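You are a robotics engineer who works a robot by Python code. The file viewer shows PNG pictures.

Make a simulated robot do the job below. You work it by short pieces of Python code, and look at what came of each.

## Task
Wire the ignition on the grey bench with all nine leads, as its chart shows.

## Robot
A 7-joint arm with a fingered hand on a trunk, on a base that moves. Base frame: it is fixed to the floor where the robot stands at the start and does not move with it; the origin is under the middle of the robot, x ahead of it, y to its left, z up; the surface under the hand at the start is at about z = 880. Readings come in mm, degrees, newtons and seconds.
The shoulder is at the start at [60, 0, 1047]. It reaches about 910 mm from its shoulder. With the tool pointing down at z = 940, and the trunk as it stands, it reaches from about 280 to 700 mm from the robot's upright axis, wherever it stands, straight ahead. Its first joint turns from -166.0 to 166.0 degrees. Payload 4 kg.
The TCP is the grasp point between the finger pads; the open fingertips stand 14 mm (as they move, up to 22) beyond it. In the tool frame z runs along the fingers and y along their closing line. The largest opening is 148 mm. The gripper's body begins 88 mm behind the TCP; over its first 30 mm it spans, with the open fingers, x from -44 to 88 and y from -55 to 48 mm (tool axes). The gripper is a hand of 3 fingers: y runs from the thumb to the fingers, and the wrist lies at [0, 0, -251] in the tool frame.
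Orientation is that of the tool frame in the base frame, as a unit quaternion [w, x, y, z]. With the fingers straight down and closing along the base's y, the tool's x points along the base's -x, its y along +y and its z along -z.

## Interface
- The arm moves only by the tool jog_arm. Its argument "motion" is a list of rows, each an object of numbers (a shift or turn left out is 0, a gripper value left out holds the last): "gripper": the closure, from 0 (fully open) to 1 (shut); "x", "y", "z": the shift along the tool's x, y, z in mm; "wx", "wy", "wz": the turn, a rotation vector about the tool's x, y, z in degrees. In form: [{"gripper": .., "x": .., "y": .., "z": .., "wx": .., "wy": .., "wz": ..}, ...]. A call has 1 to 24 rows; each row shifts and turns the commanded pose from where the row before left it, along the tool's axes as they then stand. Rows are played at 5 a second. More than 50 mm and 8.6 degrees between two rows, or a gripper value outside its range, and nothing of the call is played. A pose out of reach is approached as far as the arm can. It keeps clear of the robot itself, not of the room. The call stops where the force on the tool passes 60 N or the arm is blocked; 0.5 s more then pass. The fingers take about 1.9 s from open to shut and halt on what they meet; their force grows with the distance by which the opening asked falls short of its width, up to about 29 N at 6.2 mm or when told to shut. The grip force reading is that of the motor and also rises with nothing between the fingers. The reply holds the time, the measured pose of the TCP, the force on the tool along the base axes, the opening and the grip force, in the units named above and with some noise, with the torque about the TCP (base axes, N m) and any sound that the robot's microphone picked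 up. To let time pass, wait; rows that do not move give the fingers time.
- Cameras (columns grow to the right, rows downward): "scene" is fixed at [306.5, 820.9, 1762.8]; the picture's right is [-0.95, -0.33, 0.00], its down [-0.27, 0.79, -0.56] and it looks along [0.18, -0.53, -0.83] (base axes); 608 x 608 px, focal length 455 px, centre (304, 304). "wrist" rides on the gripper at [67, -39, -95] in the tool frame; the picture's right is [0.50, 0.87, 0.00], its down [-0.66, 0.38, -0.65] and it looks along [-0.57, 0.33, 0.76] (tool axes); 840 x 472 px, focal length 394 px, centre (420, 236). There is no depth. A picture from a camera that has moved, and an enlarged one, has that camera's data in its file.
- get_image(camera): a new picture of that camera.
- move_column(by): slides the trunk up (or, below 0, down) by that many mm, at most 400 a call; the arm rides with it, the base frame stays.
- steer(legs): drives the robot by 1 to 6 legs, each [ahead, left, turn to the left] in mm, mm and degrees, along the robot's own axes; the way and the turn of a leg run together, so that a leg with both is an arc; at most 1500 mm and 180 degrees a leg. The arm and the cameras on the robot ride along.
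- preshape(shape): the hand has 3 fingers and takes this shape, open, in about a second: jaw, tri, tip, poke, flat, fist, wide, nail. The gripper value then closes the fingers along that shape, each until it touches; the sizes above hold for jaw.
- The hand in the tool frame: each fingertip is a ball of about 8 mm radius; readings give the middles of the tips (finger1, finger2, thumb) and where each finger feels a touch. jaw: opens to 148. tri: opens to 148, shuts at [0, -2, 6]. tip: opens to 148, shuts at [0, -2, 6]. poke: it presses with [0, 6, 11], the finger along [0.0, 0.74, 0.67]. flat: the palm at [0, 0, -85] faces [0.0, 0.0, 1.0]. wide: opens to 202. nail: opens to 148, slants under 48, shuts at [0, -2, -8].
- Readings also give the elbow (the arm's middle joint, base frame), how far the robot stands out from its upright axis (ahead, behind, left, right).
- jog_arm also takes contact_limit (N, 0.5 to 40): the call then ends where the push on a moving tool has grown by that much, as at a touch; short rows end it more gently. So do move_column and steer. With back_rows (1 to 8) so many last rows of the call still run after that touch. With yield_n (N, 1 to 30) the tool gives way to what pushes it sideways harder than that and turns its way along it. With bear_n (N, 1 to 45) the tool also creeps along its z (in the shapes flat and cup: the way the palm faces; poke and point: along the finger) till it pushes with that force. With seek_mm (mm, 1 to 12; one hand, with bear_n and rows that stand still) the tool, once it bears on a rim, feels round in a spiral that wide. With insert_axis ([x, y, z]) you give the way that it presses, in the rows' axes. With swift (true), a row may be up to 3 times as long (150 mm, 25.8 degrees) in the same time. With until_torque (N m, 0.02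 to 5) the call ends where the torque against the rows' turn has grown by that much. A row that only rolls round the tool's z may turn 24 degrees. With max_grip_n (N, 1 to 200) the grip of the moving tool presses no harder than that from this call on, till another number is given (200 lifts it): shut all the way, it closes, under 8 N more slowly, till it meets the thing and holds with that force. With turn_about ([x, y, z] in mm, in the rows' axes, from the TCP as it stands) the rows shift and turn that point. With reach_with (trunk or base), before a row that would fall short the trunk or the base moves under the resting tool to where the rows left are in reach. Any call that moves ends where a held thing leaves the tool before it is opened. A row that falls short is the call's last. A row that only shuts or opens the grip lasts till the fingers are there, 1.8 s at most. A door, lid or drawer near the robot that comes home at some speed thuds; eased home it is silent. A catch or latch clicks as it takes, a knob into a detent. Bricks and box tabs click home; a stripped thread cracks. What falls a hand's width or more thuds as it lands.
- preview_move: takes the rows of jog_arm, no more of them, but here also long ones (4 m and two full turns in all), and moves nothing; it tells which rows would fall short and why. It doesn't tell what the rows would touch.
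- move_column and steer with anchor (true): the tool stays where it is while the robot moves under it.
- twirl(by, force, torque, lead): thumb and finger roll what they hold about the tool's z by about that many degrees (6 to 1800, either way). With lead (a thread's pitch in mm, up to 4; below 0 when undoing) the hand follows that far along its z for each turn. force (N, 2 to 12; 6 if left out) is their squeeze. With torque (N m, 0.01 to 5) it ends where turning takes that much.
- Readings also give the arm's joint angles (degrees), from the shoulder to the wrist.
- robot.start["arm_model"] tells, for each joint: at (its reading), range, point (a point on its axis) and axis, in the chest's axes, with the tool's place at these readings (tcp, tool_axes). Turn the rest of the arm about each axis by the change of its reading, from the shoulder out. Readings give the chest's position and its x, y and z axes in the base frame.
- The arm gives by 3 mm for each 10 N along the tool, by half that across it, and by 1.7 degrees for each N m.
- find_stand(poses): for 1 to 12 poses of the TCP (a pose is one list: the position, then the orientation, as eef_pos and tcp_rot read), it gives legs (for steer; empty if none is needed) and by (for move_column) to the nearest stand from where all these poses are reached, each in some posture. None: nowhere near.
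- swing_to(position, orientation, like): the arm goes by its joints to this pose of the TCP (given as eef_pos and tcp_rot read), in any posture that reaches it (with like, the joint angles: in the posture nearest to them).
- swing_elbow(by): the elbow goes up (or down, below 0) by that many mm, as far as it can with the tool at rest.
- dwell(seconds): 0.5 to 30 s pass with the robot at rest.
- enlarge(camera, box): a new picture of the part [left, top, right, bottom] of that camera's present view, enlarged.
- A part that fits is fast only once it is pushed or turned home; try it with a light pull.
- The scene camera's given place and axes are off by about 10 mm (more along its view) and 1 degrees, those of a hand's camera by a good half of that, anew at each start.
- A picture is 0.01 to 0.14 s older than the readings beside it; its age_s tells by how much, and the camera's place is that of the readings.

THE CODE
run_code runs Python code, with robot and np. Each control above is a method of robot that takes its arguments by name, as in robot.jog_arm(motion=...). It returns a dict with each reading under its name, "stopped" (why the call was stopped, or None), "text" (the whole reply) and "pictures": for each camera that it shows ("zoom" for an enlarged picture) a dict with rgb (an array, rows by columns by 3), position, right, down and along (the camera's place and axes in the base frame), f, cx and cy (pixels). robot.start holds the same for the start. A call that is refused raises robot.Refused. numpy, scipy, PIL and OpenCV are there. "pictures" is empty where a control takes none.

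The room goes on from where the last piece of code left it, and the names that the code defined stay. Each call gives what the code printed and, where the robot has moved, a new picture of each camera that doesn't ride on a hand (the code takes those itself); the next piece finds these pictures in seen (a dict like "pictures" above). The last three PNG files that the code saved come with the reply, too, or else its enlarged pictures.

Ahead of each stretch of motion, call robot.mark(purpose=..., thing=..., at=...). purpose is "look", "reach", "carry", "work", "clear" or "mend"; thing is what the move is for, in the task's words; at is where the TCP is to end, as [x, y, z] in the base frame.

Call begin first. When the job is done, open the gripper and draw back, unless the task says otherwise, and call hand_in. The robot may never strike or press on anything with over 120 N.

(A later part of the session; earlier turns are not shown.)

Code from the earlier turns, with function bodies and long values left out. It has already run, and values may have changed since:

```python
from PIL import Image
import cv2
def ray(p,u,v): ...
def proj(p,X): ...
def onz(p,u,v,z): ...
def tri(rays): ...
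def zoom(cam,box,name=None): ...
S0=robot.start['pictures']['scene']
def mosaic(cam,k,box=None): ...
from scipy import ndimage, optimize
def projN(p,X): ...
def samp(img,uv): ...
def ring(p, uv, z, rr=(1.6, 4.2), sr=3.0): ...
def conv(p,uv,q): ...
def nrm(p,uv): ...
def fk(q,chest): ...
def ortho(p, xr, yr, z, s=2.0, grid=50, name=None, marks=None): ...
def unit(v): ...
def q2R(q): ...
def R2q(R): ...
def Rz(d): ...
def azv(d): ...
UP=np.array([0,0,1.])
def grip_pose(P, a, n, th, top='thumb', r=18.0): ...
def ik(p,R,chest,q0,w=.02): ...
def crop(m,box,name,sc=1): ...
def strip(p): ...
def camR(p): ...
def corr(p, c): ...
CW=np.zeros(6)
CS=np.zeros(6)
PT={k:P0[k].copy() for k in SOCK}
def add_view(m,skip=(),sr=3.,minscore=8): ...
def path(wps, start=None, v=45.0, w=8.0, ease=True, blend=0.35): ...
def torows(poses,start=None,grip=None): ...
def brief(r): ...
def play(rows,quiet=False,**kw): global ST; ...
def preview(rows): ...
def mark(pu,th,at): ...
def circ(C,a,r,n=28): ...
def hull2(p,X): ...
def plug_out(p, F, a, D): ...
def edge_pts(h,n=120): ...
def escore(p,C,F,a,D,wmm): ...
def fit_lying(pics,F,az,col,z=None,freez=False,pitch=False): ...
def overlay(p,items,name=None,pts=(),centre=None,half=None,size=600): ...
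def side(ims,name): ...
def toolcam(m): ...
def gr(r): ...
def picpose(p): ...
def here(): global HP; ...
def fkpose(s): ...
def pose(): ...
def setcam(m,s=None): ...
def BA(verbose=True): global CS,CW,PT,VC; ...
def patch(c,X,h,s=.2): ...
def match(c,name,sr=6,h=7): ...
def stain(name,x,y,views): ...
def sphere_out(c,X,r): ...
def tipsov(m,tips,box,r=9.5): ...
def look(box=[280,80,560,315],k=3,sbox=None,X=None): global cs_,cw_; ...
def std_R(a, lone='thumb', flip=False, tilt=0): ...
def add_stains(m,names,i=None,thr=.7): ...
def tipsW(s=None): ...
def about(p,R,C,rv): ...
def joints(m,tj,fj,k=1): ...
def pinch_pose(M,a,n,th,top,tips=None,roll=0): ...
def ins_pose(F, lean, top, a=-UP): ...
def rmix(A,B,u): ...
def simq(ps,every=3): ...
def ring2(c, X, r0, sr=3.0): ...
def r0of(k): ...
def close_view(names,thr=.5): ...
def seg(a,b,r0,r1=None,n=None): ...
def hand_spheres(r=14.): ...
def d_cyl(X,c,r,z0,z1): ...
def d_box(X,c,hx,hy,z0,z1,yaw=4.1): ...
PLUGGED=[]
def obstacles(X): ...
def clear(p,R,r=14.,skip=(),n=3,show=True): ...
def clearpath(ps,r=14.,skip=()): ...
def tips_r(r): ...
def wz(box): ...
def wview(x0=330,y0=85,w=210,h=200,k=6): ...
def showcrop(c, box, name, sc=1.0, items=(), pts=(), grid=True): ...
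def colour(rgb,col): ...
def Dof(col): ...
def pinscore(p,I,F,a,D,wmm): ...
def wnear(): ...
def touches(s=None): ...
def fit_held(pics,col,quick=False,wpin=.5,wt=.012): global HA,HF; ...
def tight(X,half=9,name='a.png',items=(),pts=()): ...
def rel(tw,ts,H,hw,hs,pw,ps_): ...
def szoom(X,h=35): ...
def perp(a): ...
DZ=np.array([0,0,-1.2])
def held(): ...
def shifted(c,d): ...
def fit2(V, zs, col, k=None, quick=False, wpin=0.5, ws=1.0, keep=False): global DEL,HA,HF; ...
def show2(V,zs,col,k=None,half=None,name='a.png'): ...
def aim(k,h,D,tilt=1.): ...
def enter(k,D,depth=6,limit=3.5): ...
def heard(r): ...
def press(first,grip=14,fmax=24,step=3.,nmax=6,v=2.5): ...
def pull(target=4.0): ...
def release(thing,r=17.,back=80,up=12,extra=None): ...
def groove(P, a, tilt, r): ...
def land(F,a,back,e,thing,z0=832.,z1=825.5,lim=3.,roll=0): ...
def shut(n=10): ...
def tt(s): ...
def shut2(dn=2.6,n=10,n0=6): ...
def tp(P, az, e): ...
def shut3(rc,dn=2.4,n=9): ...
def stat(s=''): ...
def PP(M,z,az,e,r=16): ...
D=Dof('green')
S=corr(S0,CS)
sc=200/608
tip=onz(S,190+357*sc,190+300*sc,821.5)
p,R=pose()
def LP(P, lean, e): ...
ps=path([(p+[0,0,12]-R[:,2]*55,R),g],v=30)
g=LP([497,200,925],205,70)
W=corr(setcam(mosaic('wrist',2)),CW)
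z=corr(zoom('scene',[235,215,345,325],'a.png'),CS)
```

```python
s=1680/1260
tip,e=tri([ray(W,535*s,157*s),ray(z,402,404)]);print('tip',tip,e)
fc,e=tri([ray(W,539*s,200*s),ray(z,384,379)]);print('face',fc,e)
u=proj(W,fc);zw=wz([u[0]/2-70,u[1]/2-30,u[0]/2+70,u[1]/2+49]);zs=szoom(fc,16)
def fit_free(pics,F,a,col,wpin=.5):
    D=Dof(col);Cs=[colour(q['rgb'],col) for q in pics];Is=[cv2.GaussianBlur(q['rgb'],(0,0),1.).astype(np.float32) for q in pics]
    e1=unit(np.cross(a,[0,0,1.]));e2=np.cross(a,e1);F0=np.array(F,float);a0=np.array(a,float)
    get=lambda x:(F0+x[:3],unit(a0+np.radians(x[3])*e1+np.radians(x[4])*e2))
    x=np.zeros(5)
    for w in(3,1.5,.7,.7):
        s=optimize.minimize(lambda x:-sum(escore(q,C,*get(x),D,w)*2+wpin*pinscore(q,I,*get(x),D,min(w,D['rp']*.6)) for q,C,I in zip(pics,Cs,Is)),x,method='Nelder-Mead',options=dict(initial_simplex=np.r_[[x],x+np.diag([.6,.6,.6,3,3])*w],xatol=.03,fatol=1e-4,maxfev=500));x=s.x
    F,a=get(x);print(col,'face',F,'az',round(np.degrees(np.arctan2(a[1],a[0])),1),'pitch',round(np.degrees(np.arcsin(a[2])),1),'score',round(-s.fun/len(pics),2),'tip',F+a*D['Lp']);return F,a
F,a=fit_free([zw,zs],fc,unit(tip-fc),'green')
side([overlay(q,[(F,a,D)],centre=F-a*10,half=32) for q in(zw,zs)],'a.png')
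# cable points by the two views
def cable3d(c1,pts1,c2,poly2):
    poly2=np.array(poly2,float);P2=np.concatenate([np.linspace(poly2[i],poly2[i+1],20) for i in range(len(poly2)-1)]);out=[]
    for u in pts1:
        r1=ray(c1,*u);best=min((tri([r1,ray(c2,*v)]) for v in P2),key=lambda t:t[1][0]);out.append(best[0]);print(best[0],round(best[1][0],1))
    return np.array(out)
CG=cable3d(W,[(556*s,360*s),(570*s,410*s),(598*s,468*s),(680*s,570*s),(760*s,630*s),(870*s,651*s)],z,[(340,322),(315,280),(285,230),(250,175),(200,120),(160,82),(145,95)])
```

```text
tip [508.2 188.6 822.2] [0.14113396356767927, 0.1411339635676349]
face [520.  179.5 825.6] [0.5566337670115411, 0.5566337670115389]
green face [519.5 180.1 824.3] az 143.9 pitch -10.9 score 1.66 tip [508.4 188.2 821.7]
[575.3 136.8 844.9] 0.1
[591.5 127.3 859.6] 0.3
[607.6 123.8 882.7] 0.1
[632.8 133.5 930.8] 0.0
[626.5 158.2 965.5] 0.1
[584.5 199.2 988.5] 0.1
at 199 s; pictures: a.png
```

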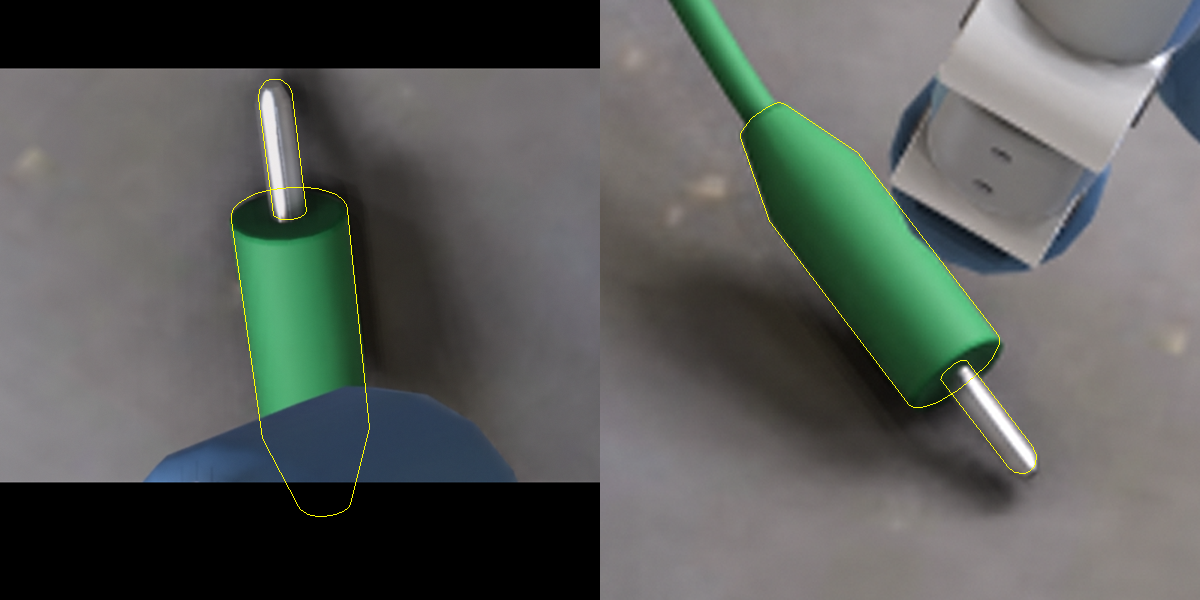

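```python
S=corr(S0,CS)
for zz in(1020,1050,1080): print(onz(S,267,187,zz))
CABLES={'red':np.array([(626,100,905),(627,100,1000),(628,125,1055),(628,155,1055),(623,185,1000),(619,191,940)],float)}
_obst=obstacles if '_obst' not in globals() else _obst
def d_poly(X,P,r=3.):
    d=np.full(len(X),1e9)
    for a,b in zip(P[:-1],P[1:]):
        t=np.clip((X-a)@(b-a)/((b-a)@(b-a)),0,1);d=np.minimum(d,np.linalg.norm(X-a-t[:,None]*(b-a),axis=1))
    return d-r
def obstacles(X):
    O=_obst(X)
    for k_,P in CABLES.items(): O['cable '+k_]=d_poly(X,np.array(P,float))
    return O
GF,Ga=F.copy(),a.copy()
M=GF-Ga*15;print(M)
wps=[PP(M+[-4,4,0],875,150,84,16.3),PP(M,845,143,80,16.3)]
ps=path(wps,v=22,w=8);clearpath(ps,16.3);simq(ps,4)
w2=[PP(M,831,143,80,16.3),PP(M+[-4,2,0],831,105,76,16.3),PP(M+[-9,5,0],831,70,64,16.3),PP(M+[-10,7,0],831,50,54,16.3)]
ps2=path(w2,start=wps[-1],v=5,w=7);clearpath(ps2,16.3);simq(ps+ps2,4)
```

```text
[ 646.2   74.4 1020. ]
[ 632.2  105.3 1050. ]
[ 618.2  136.1 1080. ]
[531.4 171.4 827.2]
clearance [61, 60, 55, 46, 38, 30, 21, 11, 0, -2, -3]
[(-2.8, 'coil', 'f1-mid'), (27.8, 'plug plus', 'f1-prox'), (28.6, 'cable red', 'wrist')]
[498.3 199.3 922.6] [ 28.  17.  31. 121.  -3.  27. -18.] 0.0 elbow [ 170.9  127.3 1360.9] wrist [ 423.5  166.5 1159.9] cam [ 411.1  235.8 1000.6]
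[510.3 188.6 901. ] [ 15.  25.  19. 108.  -8.  42.  14.] 0.0 elbow [ 221.3  139.3 1337.8] wrist [ 484.4  177.2 1150.4] cam [468.7 255.  995.3]
[522.5 178.1 872.6] [10. 37. 12. 93. -4. 57. 35.] 0.0 elbow [ 276.1  139.5 1297.1] wrist [ 549.2  161.  1121.6] cam [535.5 248.9 971.8]
[525.8 175.6 852.3] [11. 40. 12. 91. -2. 57. 37.] 0.0 elbow [ 291.4  133.6 1281.4] wrist [ 560.7  149.4 1099.5] cam [548.7 242.3 952.7]
clearance [-3, -3, -3, -2, 1, 5, 10, 11, 8, 6, -1, 0, 8, 20, 33, 31, 33, 34, 35]
[(-2.8, 'coil', 'f1-mid'), (27.9, 'cable red', 'wrist'), (28.2, 'plug plus', 'f1-prox')]
[498.3 199.3 922.6] [ 28.  17.  31. 121.  -3.  27. -18.] 0.0 elbow [ 170.9  127.3 1360.9] wrist [ 423.5  166.5 1159.9] cam [ 411.1  235.8 1000.6]
[510.3 188.6 901. ] [ 15.  25.  19. 108.  -8.  42.  14.] 0.0 elbow [ 221.3  139.3 1337.8] wrist [ 484.4  177.2 1150.4] cam [468.7 255.  995.3]
[522.5 178.1 872.6] [10. 37. 12. 93. -4. 57. 35.] 0.0 elbow [ 276.1  139.5 1297.1] wrist [ 549.2  161.  1121.6] cam [535.5 248.9 971.8]
[525.8 175.6 845.2] [11. 41. 12. 91. -2. 56. 37.] 0.0 elbow [ 294.2  133.3 1278.3] wrist [ 560.7  149.4 1092.3] cam [548.7 242.3 945.5]
[525.8 177.4 838.5] [11. 41.  9. 93.  4. 54. 48.] 0.0 elbow [ 293.8  131.  1278.4] wrist [ 554.7  135.  1084.2] cam [568.6 231.6 939.9]
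[525.4 179.8 839. ] [13. 39.  7. 97. 15. 49. 63.] 0.0 elbow [ 283.9  124.4 1287.2] wrist [ 534.5  110.9 1080.2] cam [588.6 201.8 941.8]
[524.2 180.7 839.8] [ 19.  36.   9. 106.  30.  40.  70.] 0.0 elbow [ 266.   103.3 1298.8] wrist [ 494.    80.5 1068. ] cam [586.8 158.7 943. ]
[523.5 180.8 840.6] [ 33.  35.  22. 119.  56.  25.  61.] 0.0 elbow [ 239.    62.9 1306.3] wrist [ 433.8   67.7 1045.9] cam [561.8 121.6 940.9]
[523.4 180.8 840.6] [ 35.  35.  24. 120.  59.  23.  59.] 0.0 elbow [ 236.4   57.5 1305.9] wrist [ 428.6   67.8 1043.7] cam [559.1 119.1 940.4]
at 199 s; pictures: none, as the robot has not moved
```

```python
wps=[PP(M+[-10,4,0],875,135,84,18),PP(M,845,123,80,18)]
ps=path(wps,v=22,w=8);clearpath(ps,18)
w2=[PP(M,831,123,80,18),PP(M+[-13,-1,0],831,98,78,15.8),PP(M+[-14,4,0],831,72,66,15.8),PP(M+[-12,8,0],831,52,54,15.8)]
ps2=path(w2,start=wps[-1],v=5,w=7);clearpath(ps2,16.5)
mark('reach','green lead',wps[-1][0]);r=play(torows(ps,grip=gr(18)),quiet=True);stat()
V=wnear();zs=szoom(GF,25);F,a=fit_free([V,zs],GF,Ga,'green')
side([overlay(q,[(F,a,D)],centre=F-a*10,half=40,pts=[M]) for q in(V,zs)],'a.png')
```

```text
clearance [61, 61, 58, 51, 43, 37, 30, 23, 17, 12, 4, 4, 5]
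[(4.2, 'coil', 'f1-mid'), (29.6, 'plug plus', 'f1-mid'), (35.6, 'coiltower', 'f1-mid')]
clearance [6, 6, 6, 10, 14, 12, 12, 6, 4, 9, 19, 32, 34, 35, 37, 37]
[(3.9, 'cable red', 'cam'), (8.0, 'plug plus', 'cam'), (22.2, 'coiltower', 'cam')]
 201.7 [[14.6, 9.0, 5.7], [-15.0, 8.7, 6.0], [-0.3, -17.7, 5.8]] [None, None, None] w 19.2 gf 0.0 F [-0.2, -0.5, 0.1] Tz [845.4 845.4 850. ]  
green face [519.7 179.8 825.1] az 147.6 pitch -16.6 score 0.95 tip [508.4 186.9 821.1]
at 202 s; pictures: scene, a.png
```

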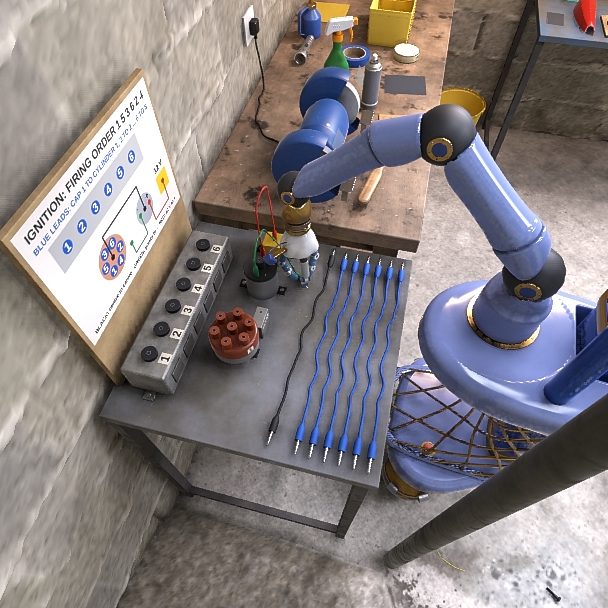

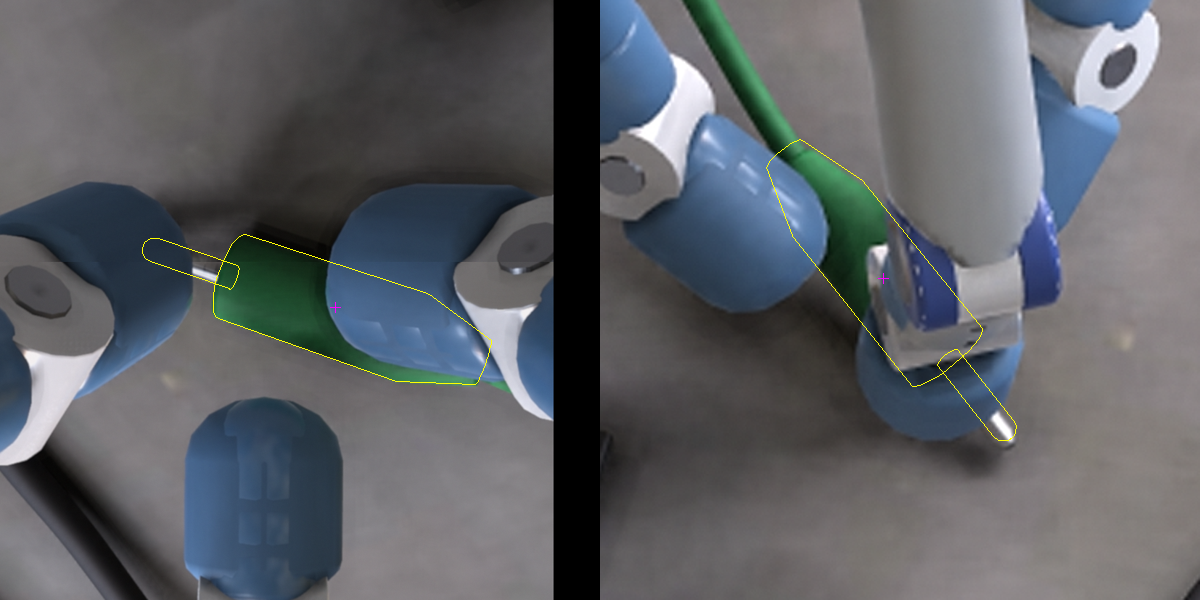

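```python
w2=[PP(M,831.5,123,80,18),PP(M+[-15,-2,0],831.5,98,78,15.8),PP(M+[-16,4,0],831.5,72,66,15.8),PP(M+[-12,8,0],831.5,52,54,15.8)]
ps2=path(w2,v=5,w=7);rows=torows(ps2)
for i,rw in enumerate(rows):
    if i>=4: rw['gripper']=gr(15.8)
mark('reach','green lead',w2[-1][0]);r=play(rows,quiet=True,contact_limit=5);stat()
V=wnear();zs=szoom(pose()[0],25)
side([Image.fromarray(V['rgb']).resize((540,607)),Image.fromarray(zs['rgb'])],'a.png')
```

```text
205.4 [[13.9, 9.0, 6.2], [-14.0, 8.1, 5.8], [-0.2, -16.4, 6.4]] [[7.7, 8.7, 3.9], [-6.7, 8.2, 9.4], None] w 15.1 gf 0.1 F [0.5, 0.1, -0.3] Tz [829.4 830.2 844.2]
at 205 s; pictures: scene, a.png
```

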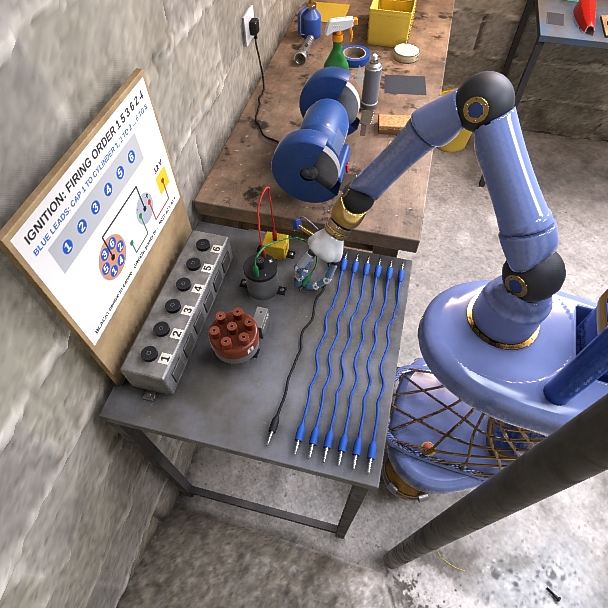

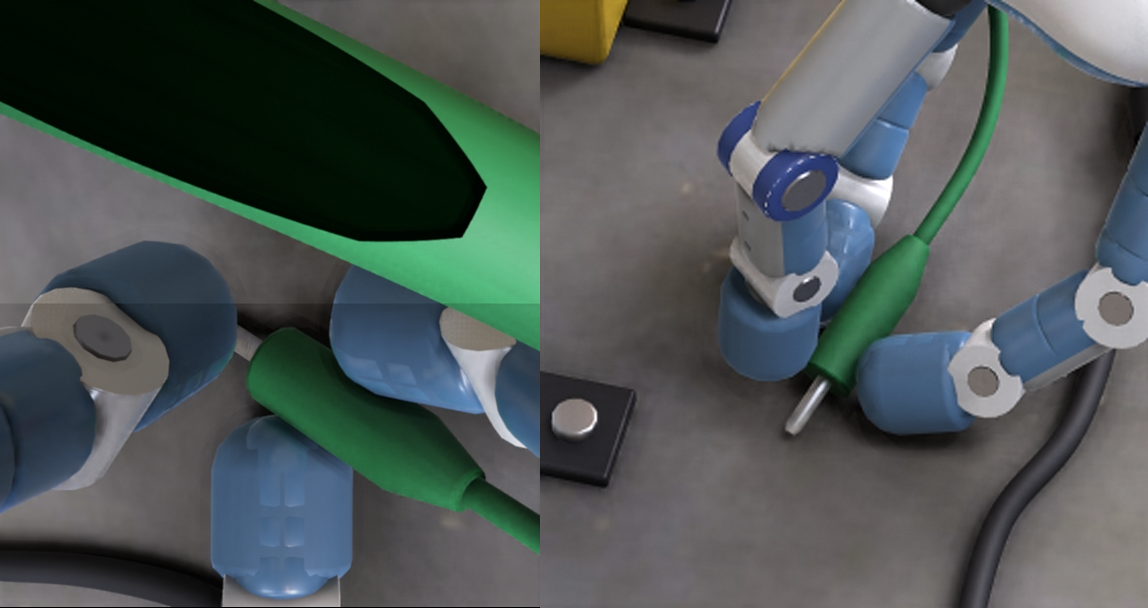

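```python
sx=V['rgb'].shape[1]/540
fc,e=tri([ray(V,268*sx,355*sx),ray(zs,830-540,378)]);re_,e2=tri([ray(V,472*sx,492*sx),ray(zs,920-540,240)]);print(fc,e,re_,e2)
F,a=fit_free([V,zs],fc,unit(fc-re_),'green')
side([overlay(q,[(F,a,D)],centre=F-a*10,half=40) for q in(V,zs)],'a.png')
T=tipsW();Mp=(T[0]+T[1])/2;print('pinch behind face',(F-Mp)@a,'axis z there',(F-a*((F-Mp)@a)))
z=zoom('scene',[240,190,370,320],'b.png')
```

```text
[521.8 190.6 825.6] [1.5062396965851634, 1.5062396965853413] [511.8 156.4 834.4] [0.25140410495516075, 0.25140410495513277]
green face [521.5 190.1 824.6] az 73.6 pitch -15.0 score 1.55 tip [525.4 203.1 821. ]
pinch behind face 13.377979010454764 axis z there [517.9 177.8 828.1]
at 205 s; pictures: a.png, b.png
```

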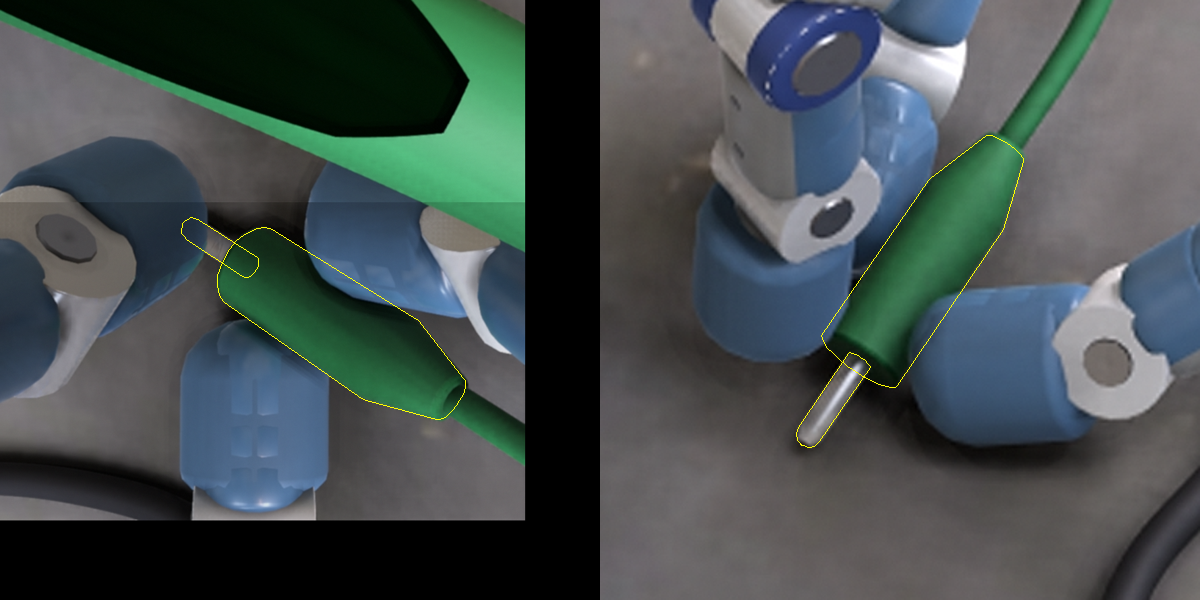

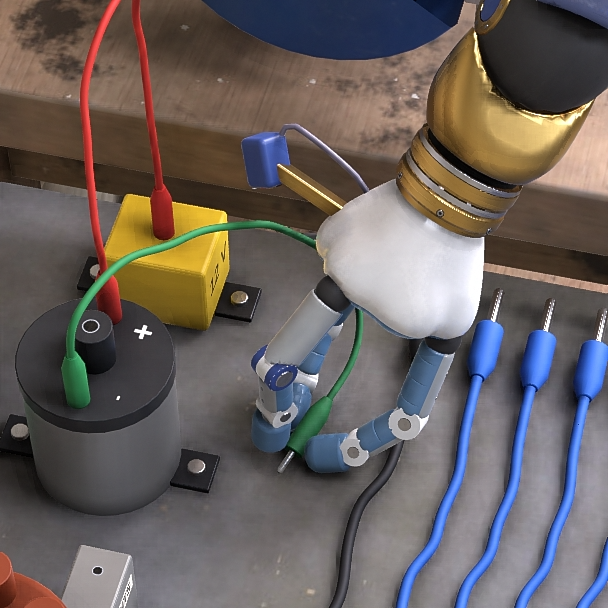

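```python
GF,Ga=F.copy(),a.copy()
M1=GF-Ga*14;M2=GF-Ga*21
w2=[PP(M1,830.6,66,55,15.8),PP(M2,830.8,72,57,15.8)]
ps2=path(w2,v=3,w=6);clearpath(ps2,15.8)
mark('reach','green lead',w2[-1][0]);r=play(torows(ps2),quiet=True,contact_limit=4);stat()
V=wnear();zs=szoom(pose()[0],25)
F,a=fit_free([V,zs],GF,Ga,'green')
side([overlay(q,[(F,a,D)],centre=F-a*10,half=40) for q in(V,zs)],'a.png')
T=tipsW();Mp=(T[0]+T[1])/2;print('pinch behind face',(F-Mp)@a,'axis z there',(F-a*((F-Mp)@a)),Mp)
```

```text
clearance [35, 27, 21, 18, 16, 16]
[(15.7, 'grinder', 'wrist'), (30.0, 'cable red', 'cam'), (43.4, '12Vbox', 'f1-mid')]
 207.2 [[13.7, 8.2, 5.2], [-14.2, 7.1, 5.9], [-0.2, -16.4, 6.4]] [[7.1, 9.1, 3.6], [-7.5, 7.5, 8.8], None] w 16.0 gf 0.2 F [-0.1, -0.2, -0.6] Tz [831.2 831.3 843.6]  
green face [515.4 181.9 826.1] az 89.2 pitch -18.2 score 1.18 tip [515.6 195.2 821.7]
pinch behind face 12.643750926713484 axis z there [515.3 169.9 830. ] [514.9 170.3 831.2]
at 208 s; pictures: scene, a.png
```

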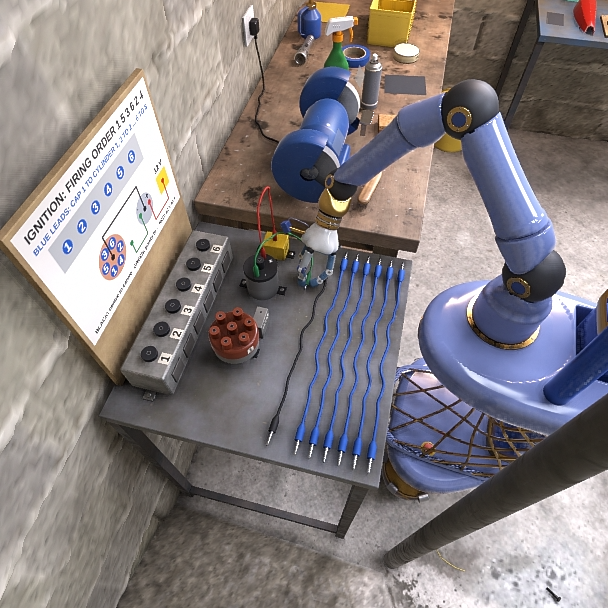

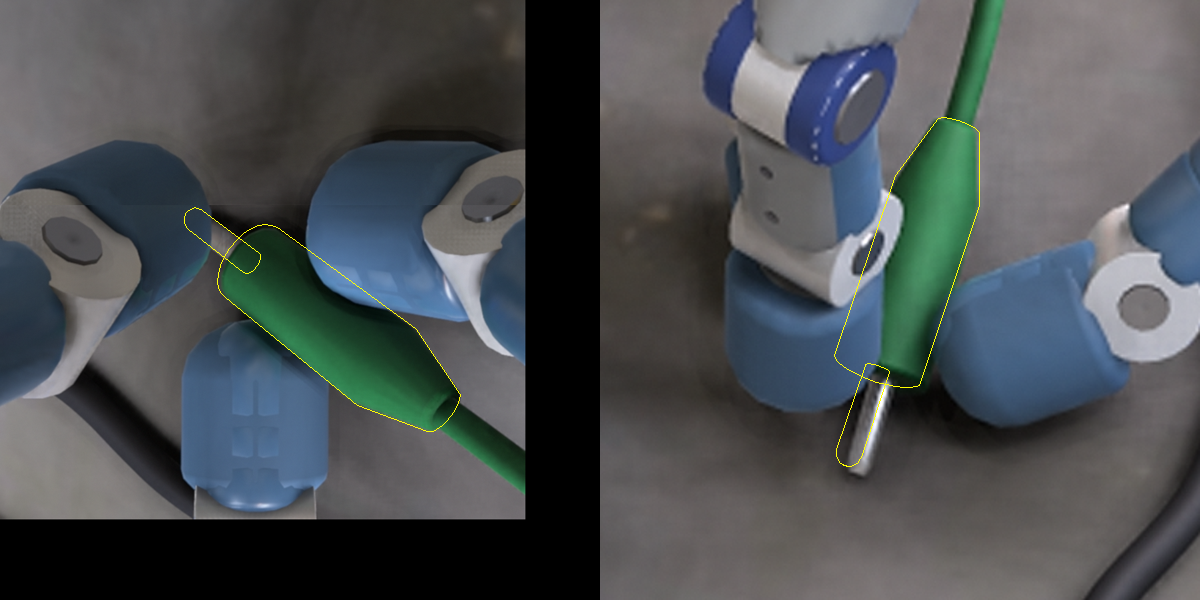

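```python
mark('reach','green lead',pose()[0]);shut3(11.5,dn=.6)
V=wnear();zs=szoom(pose()[0],25)
F,a=fit_free([V,zs],F,azv(82)*.95-UP*.31,'green')
p,R=pose();DEL=DZ.copy();HF=R.T@(F-DEL-p);HA=R.T@a;fit2(V,zs,'green',quick=True);show2(V,zs,'green');print(HF,HA)
k='pts'
for lean in(180,195,210,225):
    g=ins_pose(PT[k],lean,'thumb');print(lean,g[0]);clear(*g,9.,n=5)
```

```text
shut 209.4 [[11.1, 4.2, 4.2], [-12.4, 3.5, 5.3], [0.1, -8.1, 3.1]] [[6.4, 4.1, 2.2], [-6.5, 3.4, 5.5], [-0.1, -1.9, 5.5]] w 12.1 gf 9.4 F [0.6, 0.2, 0.1] Tz [834.2 833.7 841.8]  
green face [517.  184.  827.1] az 82.8 pitch -23.8 score 1.0 tip [518.6 196.7 821.5]
fit: change [0.1, 1.1, 0.2, -0.1, -0.3, -0.5] scores [0.7799999713897705, 1.1799999475479126] [1.97] theta 34.5 grip 12.5 off [0.4, 1.4, 1.0] DEL [ 0.2 -0.2 -0.8] | tip [518.8 196.4 821. ] tilt [6.5, 52.1]
[-2.4 -1.4 16.1] [-0.2 -0.5  0.8]
180 [572.8 321.9 884. ]
[(-2.3, 'ptsbox', 'thumb-tip'), (3.5, 'cap', 'f1-mid'), (10.7, 'tcap4', 'f1-mid'), (13.5, 'tcap2', 'f1-mid'), (31.8, 'coil', 'f2-mid')]
195 [572.6 319.9 884. ]
[(-2.3, 'ptsbox', 'thumb-tip'), (5.8, 'cap', 'f1-mid'), (12.1, 'tcap4', 'f1-mid'), (20.7, 'tcap2', 'f1-mid'), (22.1, 'coil', 'f2-mid')]
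210 [572.9 317.9 884. ]
[(-2.3, 'ptsbox', 'thumb-tip'), (9.7, 'cap', 'f1-mid'), (15.3, 'coil', 'f2-mid'), (16.8, 'tcap4', 'f1-mid'), (21.5, 'plug minus', 'f2-mid')]
225 [573.7 316.1 884. ]
[(-2.3, 'ptsbox', 'thumb-tip'), (12.9, 'coil', 'f2-mid'), (14.0, 'cap', 'f1-tip'), (14.4, 'plug minus', 'f2-mid'), (23.6, 'tcap4', 'f1-mid')]
at 209 s; pictures: scene, a.png
```

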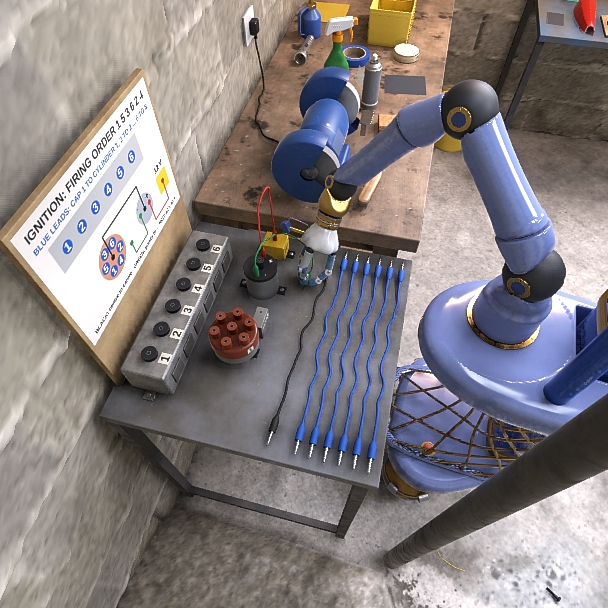

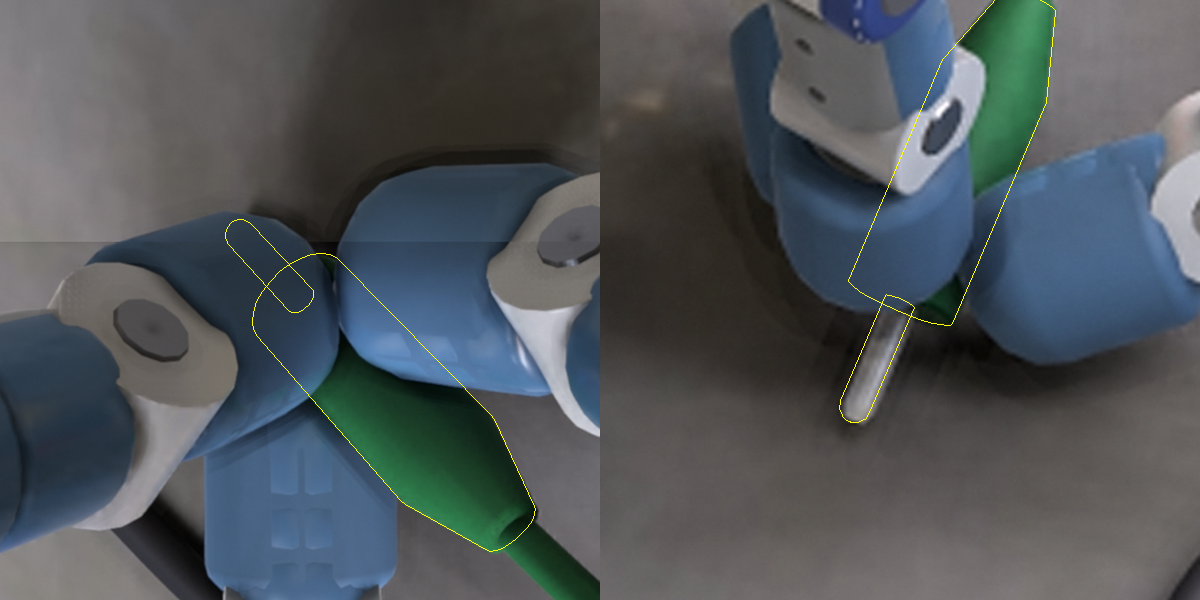

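```python
p,R=pose()
hov=ins_pose(PT[k]+[0,0,D['Lp']+9],212,'thumb')
CABLES['g']=np.array([(615,247,940),(618,240,1000)],float)
wps=[(p+[-4,8,28],rmix(R,hov[1],.04)),(np.array([508,240,895.]),rmix(R,hov[1],.45)),(hov[0]+[-28,-12,18],rmix(R,hov[1],.9)),hov]
ps=path(wps,v=26,w=8);clearpath(ps,10.);simq(ps,4);rows=torows(ps);preview(rows);print(len(rows))
```

```text
clearance [21, 32, 33, 38, 31, 28, 28, 30, 34, 38, 43, 46, 41, 39, 39, 42, 35, 23, 18]
[(17.6, 'cap', 'f1-tip'), (20.1, 'ptsbox', 'thumb-tip'), (22.1, 'plug minus', 'f2-mid')]
[514.5 176.9 851.8] [ 28.  36.  15. 109.  37.  41.  61.] 0.0 elbow [ 250.4   73.  1299.6] wrist [ 472.9   48.7 1063.6] cam [571.9 141.2 954.1]
[510.2 209.3 880.9] [ 26.  28.  20. 113.  30.  36.  47.] 0.0 elbow [ 225.5   99.7 1325.9] wrist [ 462.9  103.9 1103.7] cam [547.6 213.1 997.6]
[512.1 243.1 896.4] [ 23.  24.  26. 117.  22.  27.  31.] 0.0 elbow [ 207.9  119.2 1340.4] wrist [ 447.1  158.7 1123.7] cam [ 510.4  278.2 1013.8]
[529.  277.3 912. ] [ 21.  22.  30. 118.  12.  19.  17.] 0.0 elbow [ 202.   133.  1345.6] wrist [ 439.1  204.8 1134.9] cam [ 480.8  323.9 1014.7]
[556.5 310.6 917.6] [ 17.  25.  32. 117.  -1.  11.   3.] 0.0 elbow [ 214.6  139.3 1339.5] wrist [ 441.5  237.5 1128.3] cam [467.2 345.4 994. ]
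[573.  317.7 907. ] [ 16.  28.  31. 115.  -5.   8.  -1.] 0.0 elbow [ 231.6  139.6 1329.3] wrist [ 452.5  242.4 1113.9] cam [475.7 346.2 975.9]
preview: every row is in reach
fingertips at the last pose, as now bent (base frame): [[576.0, 331.0, 908.0], [583.0, 309.0, 904.0], [569.0, 318.0, 901.0]]
19
at 209 s; pictures: scene
```

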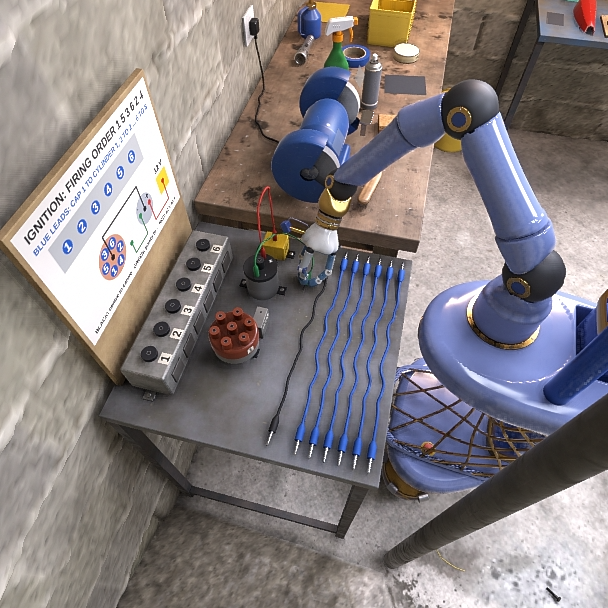

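```python
mark('carry','green lead',hov[0]);r=play(rows,quiet=True);stat()
V=wnear();zs=szoom(held()[0],22);fit2(V,zs,'green',k);show2(V,zs,'green',k)
z=zoom('scene',[210,200,360,350],'b.png')
```

```text
213.7 [[11.7, 3.6, 3.8], [-12.4, 3.5, 5.3], [0.1, -7.3, 3.3]] [[4.7, 2.7, 3.3], [-5.6, 3.8, 5.7], [-0.2, -2.6, 6.7]] w 11.9 gf 8.7 F [-0.5, 0.4, -0.2] Tz [907.  901.5 899.5]  
pts ring 0.89 [-1.  -0.1  0. ]
fit: change [0.2, -0.3, -0.3, 5.2, 1.1, -1.1] scores [0.20000000298023224, 0.44999998807907104] [1.34, 1.34, 1.34, 1.34, 1.35] theta 32.6 grip 12.2 off [0.3, 1.5, 1.0] DEL [-0.3  0.5  0. ] | tip [0.3 4.  8.7] tilt [-0.5, 5.2]
at 214 s; pictures: scene, a.png, b.png
```

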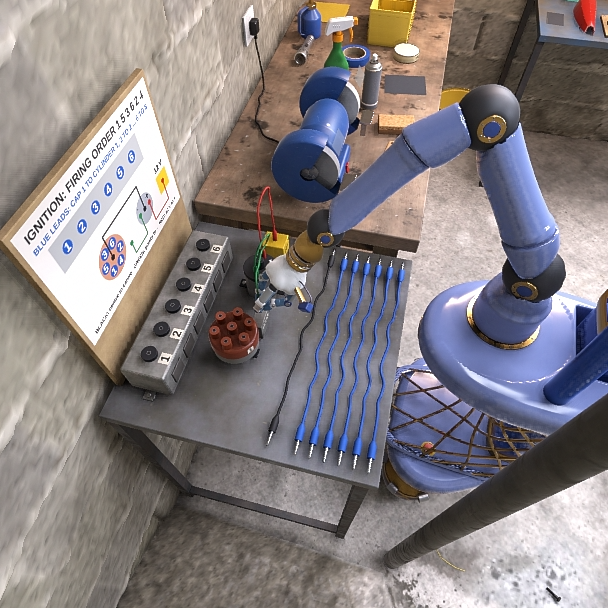

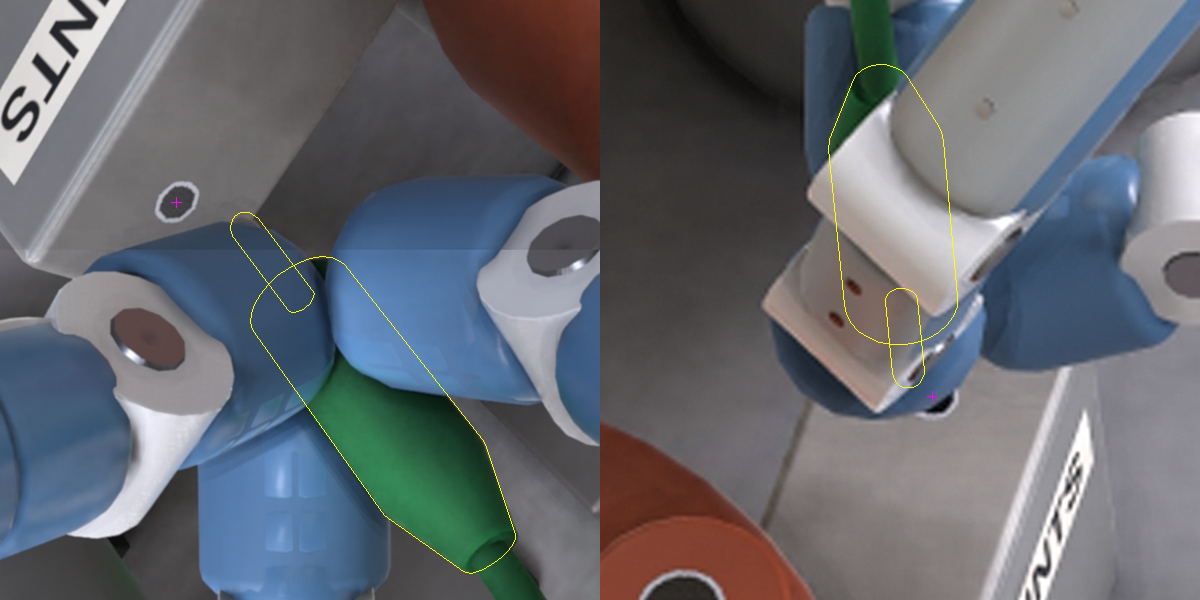

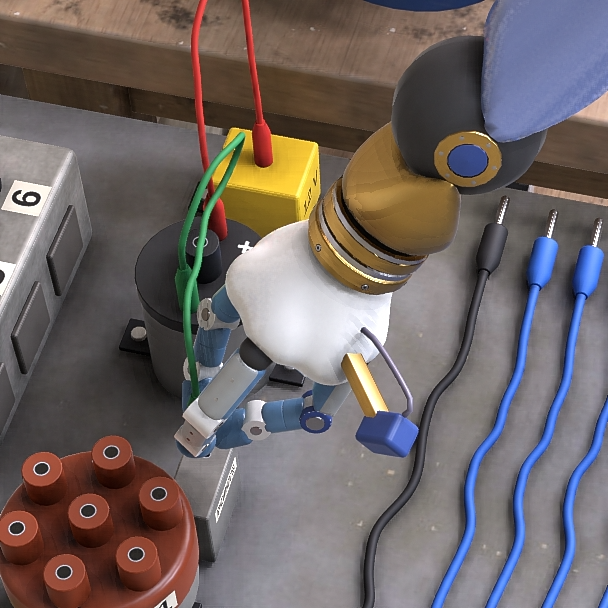

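```python
g=aim(k,3,D);clear(*g,9.)
mark('carry','green lead',g[0]);r=play(torows(path([g],v=5,w=3.5)),quiet=True);stat()
V=wnear();zs=szoom(held()[0],22);fit2(V,zs,'green',k,quick=True,keep=True);show2(V,zs,'green',k)
```

```text
[(12.9, 'cap', 'f1-tip'), (14.4, 'ptsbox', 'thumb-tip'), (18.4, 'tcap4', 'f1-mid')]
 214.9 [[11.7, 3.6, 3.8], [-12.4, 3.5, 5.3], [0.1, -7.3, 3.3]] [[5.2, 4.1, 4.4], [-6.4, 2.8, 6.8], [-0.2, -1.9, 6.0]] w 11.0 gf 8.7 F [-0.4, -0.1, 0.0] Tz [902.  898.6 895.7]  
pts ring 0.9 [-0.1  0.   0. ]
fit: change [-0.0, -0.1, 0.2, 0.5, 0.1, -1.0] scores [0.8199999928474426, 0.6000000238418579] [1.48] theta 32.4 grip 12.4 off [0.2, 1.4, 0.9] DEL [-0.9  0.7  0.7] | tip [-1.   0.1  5.1] tilt [-0.5, 0.6]
at 215 s; pictures: scene, a.png
```

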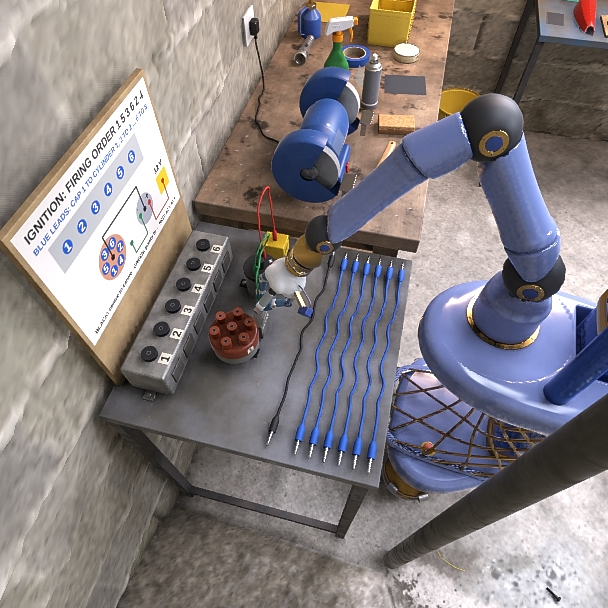

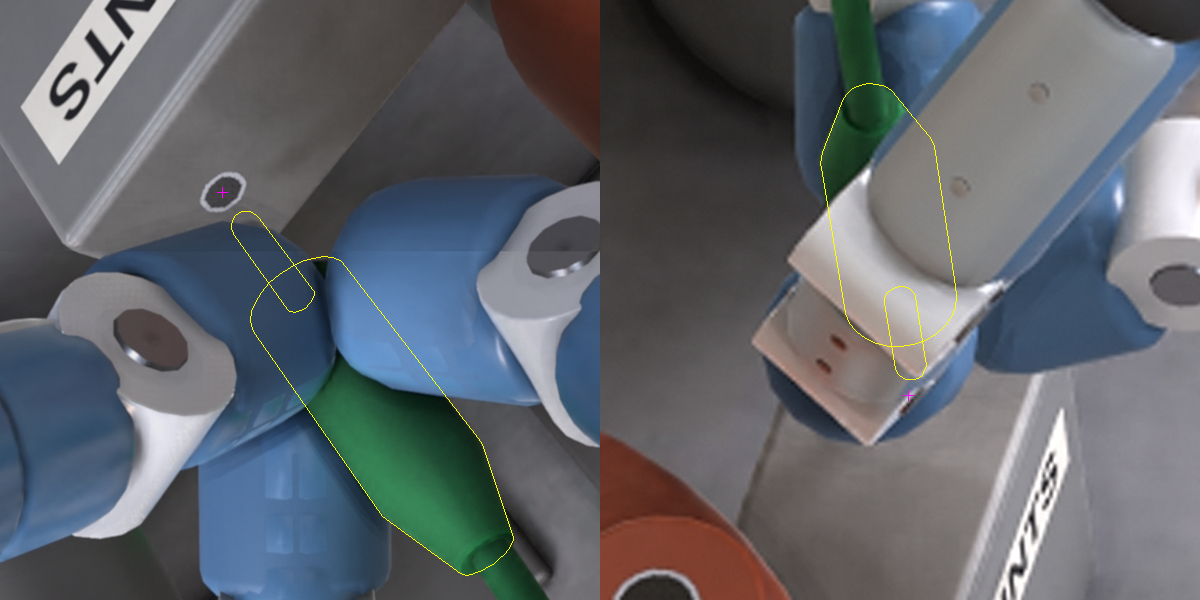

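```python
F,a=held();tipw=F+a*D['Lp']
tw,ts=tight(tipw-DEL*0,half=10,name='a.png',items=[])
print(proj(tw,tipw-DEL),proj(tw,PT[k]-DEL),proj(tw,F-DEL))
```

```text
[293.6 310.4] [239.1 230.2] [497.1 587.9]
at 215 s; pictures: a.png
```

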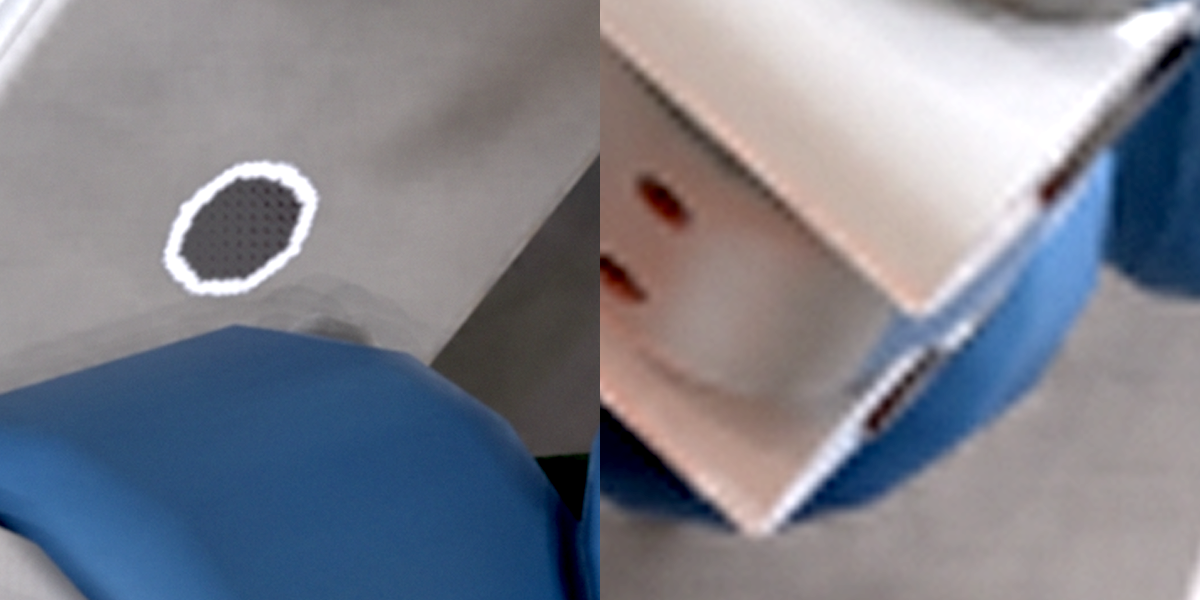

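```python
HF=HF-HA*.7
mark('work','green lead',aim(k,-14,D,0.)[0]);t=enter(k,D,depth=6.5)
V=wnear();zs=szoom(held()[0],22);fit2(V,zs,'green',None,quick=True,keep=True);show2(V,zs,'green',k);F,a=held();print(F+a*14-PT[k])
```

```text
t 216.4 pos [574.2, 318.0, 895.5] q [0.131, 0.583, 0.764, 0.246] F [-0.6, 0.1, -0.3] M [0.01, 0.02, -0.01] w 11.7 gf 9.2 stop stopped in row 5: the force on the tool changed by as much as was asked; the commanded pose now lies on the row's line, as far along as the tool got
  tips [[11.7, 3.6, 3.8], [-12.4, 3.5, 5.3], [0.1, -7.3, 3.3]] J [2.1, 26.9, 17.8, 114.4, -6.2, 8.3, 1.9]
  > touch: [[5.9, 3.2, 4.3], [-6.3, 2.4, 5.0], [0.2, -1.5, 7.0]]
  > joints allow a turn about the tool's z of: [240.0, -230.0]
  > stopped in row 5: the force on the tool changed by as much as was asked; the commanded pose now lies on the row's line, as far along as the tool got
tip from hole [ 0.1  0.  -1.1]
fit: change [-0.1, 0.4, 0.8, 0.6, -1.3, 0.2] scores [0.9200000166893005, 0.5299999713897705] [1.56] theta 33.6 grip 12.5 off [0.2, 1.8, 1.2] DEL [-0.8  0.7  0.6] | tip [580.2 320.1 867.6] tilt [-1.9, 0.8]
[-0.   0.1 -1.9]
at 216 s; pictures: scene, a.png
```

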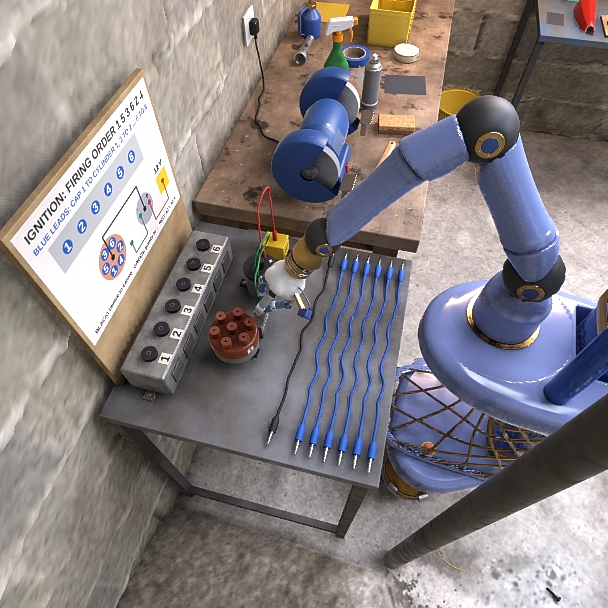

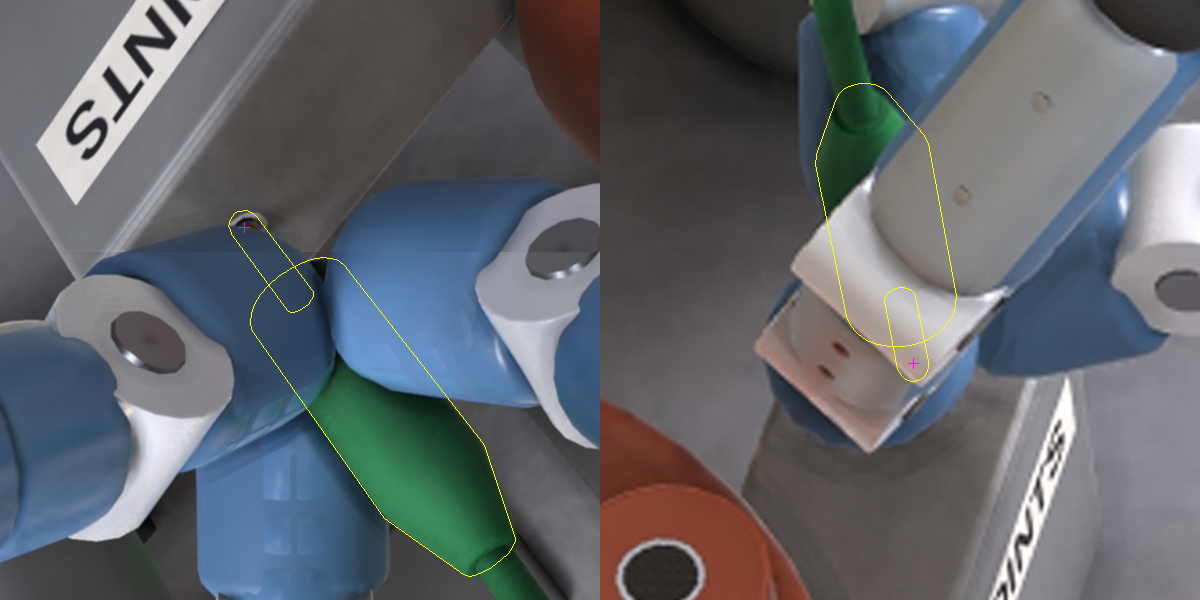

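```python
p,R=pose();r=play(torows([(p-[0,0,z],R) for z in(1.5,3,4.5,6,7.5)]),quiet=True,contact_limit=5);stat();F,a=held();print(F+a*14-PT[k])
V=wnear();zs=szoom(held()[0],22);show2(V,zs,'green',k)
```

```text
218.4 [[11.7, 3.6, 3.8], [-11.2, 4.0, 5.8], [0.1, -7.3, 3.3]] [[4.6, 3.5, 2.9], [-6.2, 3.8, 4.3], [-0.8, -2.1, 6.0]] w 11.5 gf 8.7 F [-0.6, 0.9, 0.7] Tz [889.5 886.  883.2] stopped in row 5: the force on the tool changed by as much as was asked; the commanded pose now lies on the row's line, as far along as the tool got 
[-1.   0.6 -7.6]
at 218 s; pictures: scene, a.png
```

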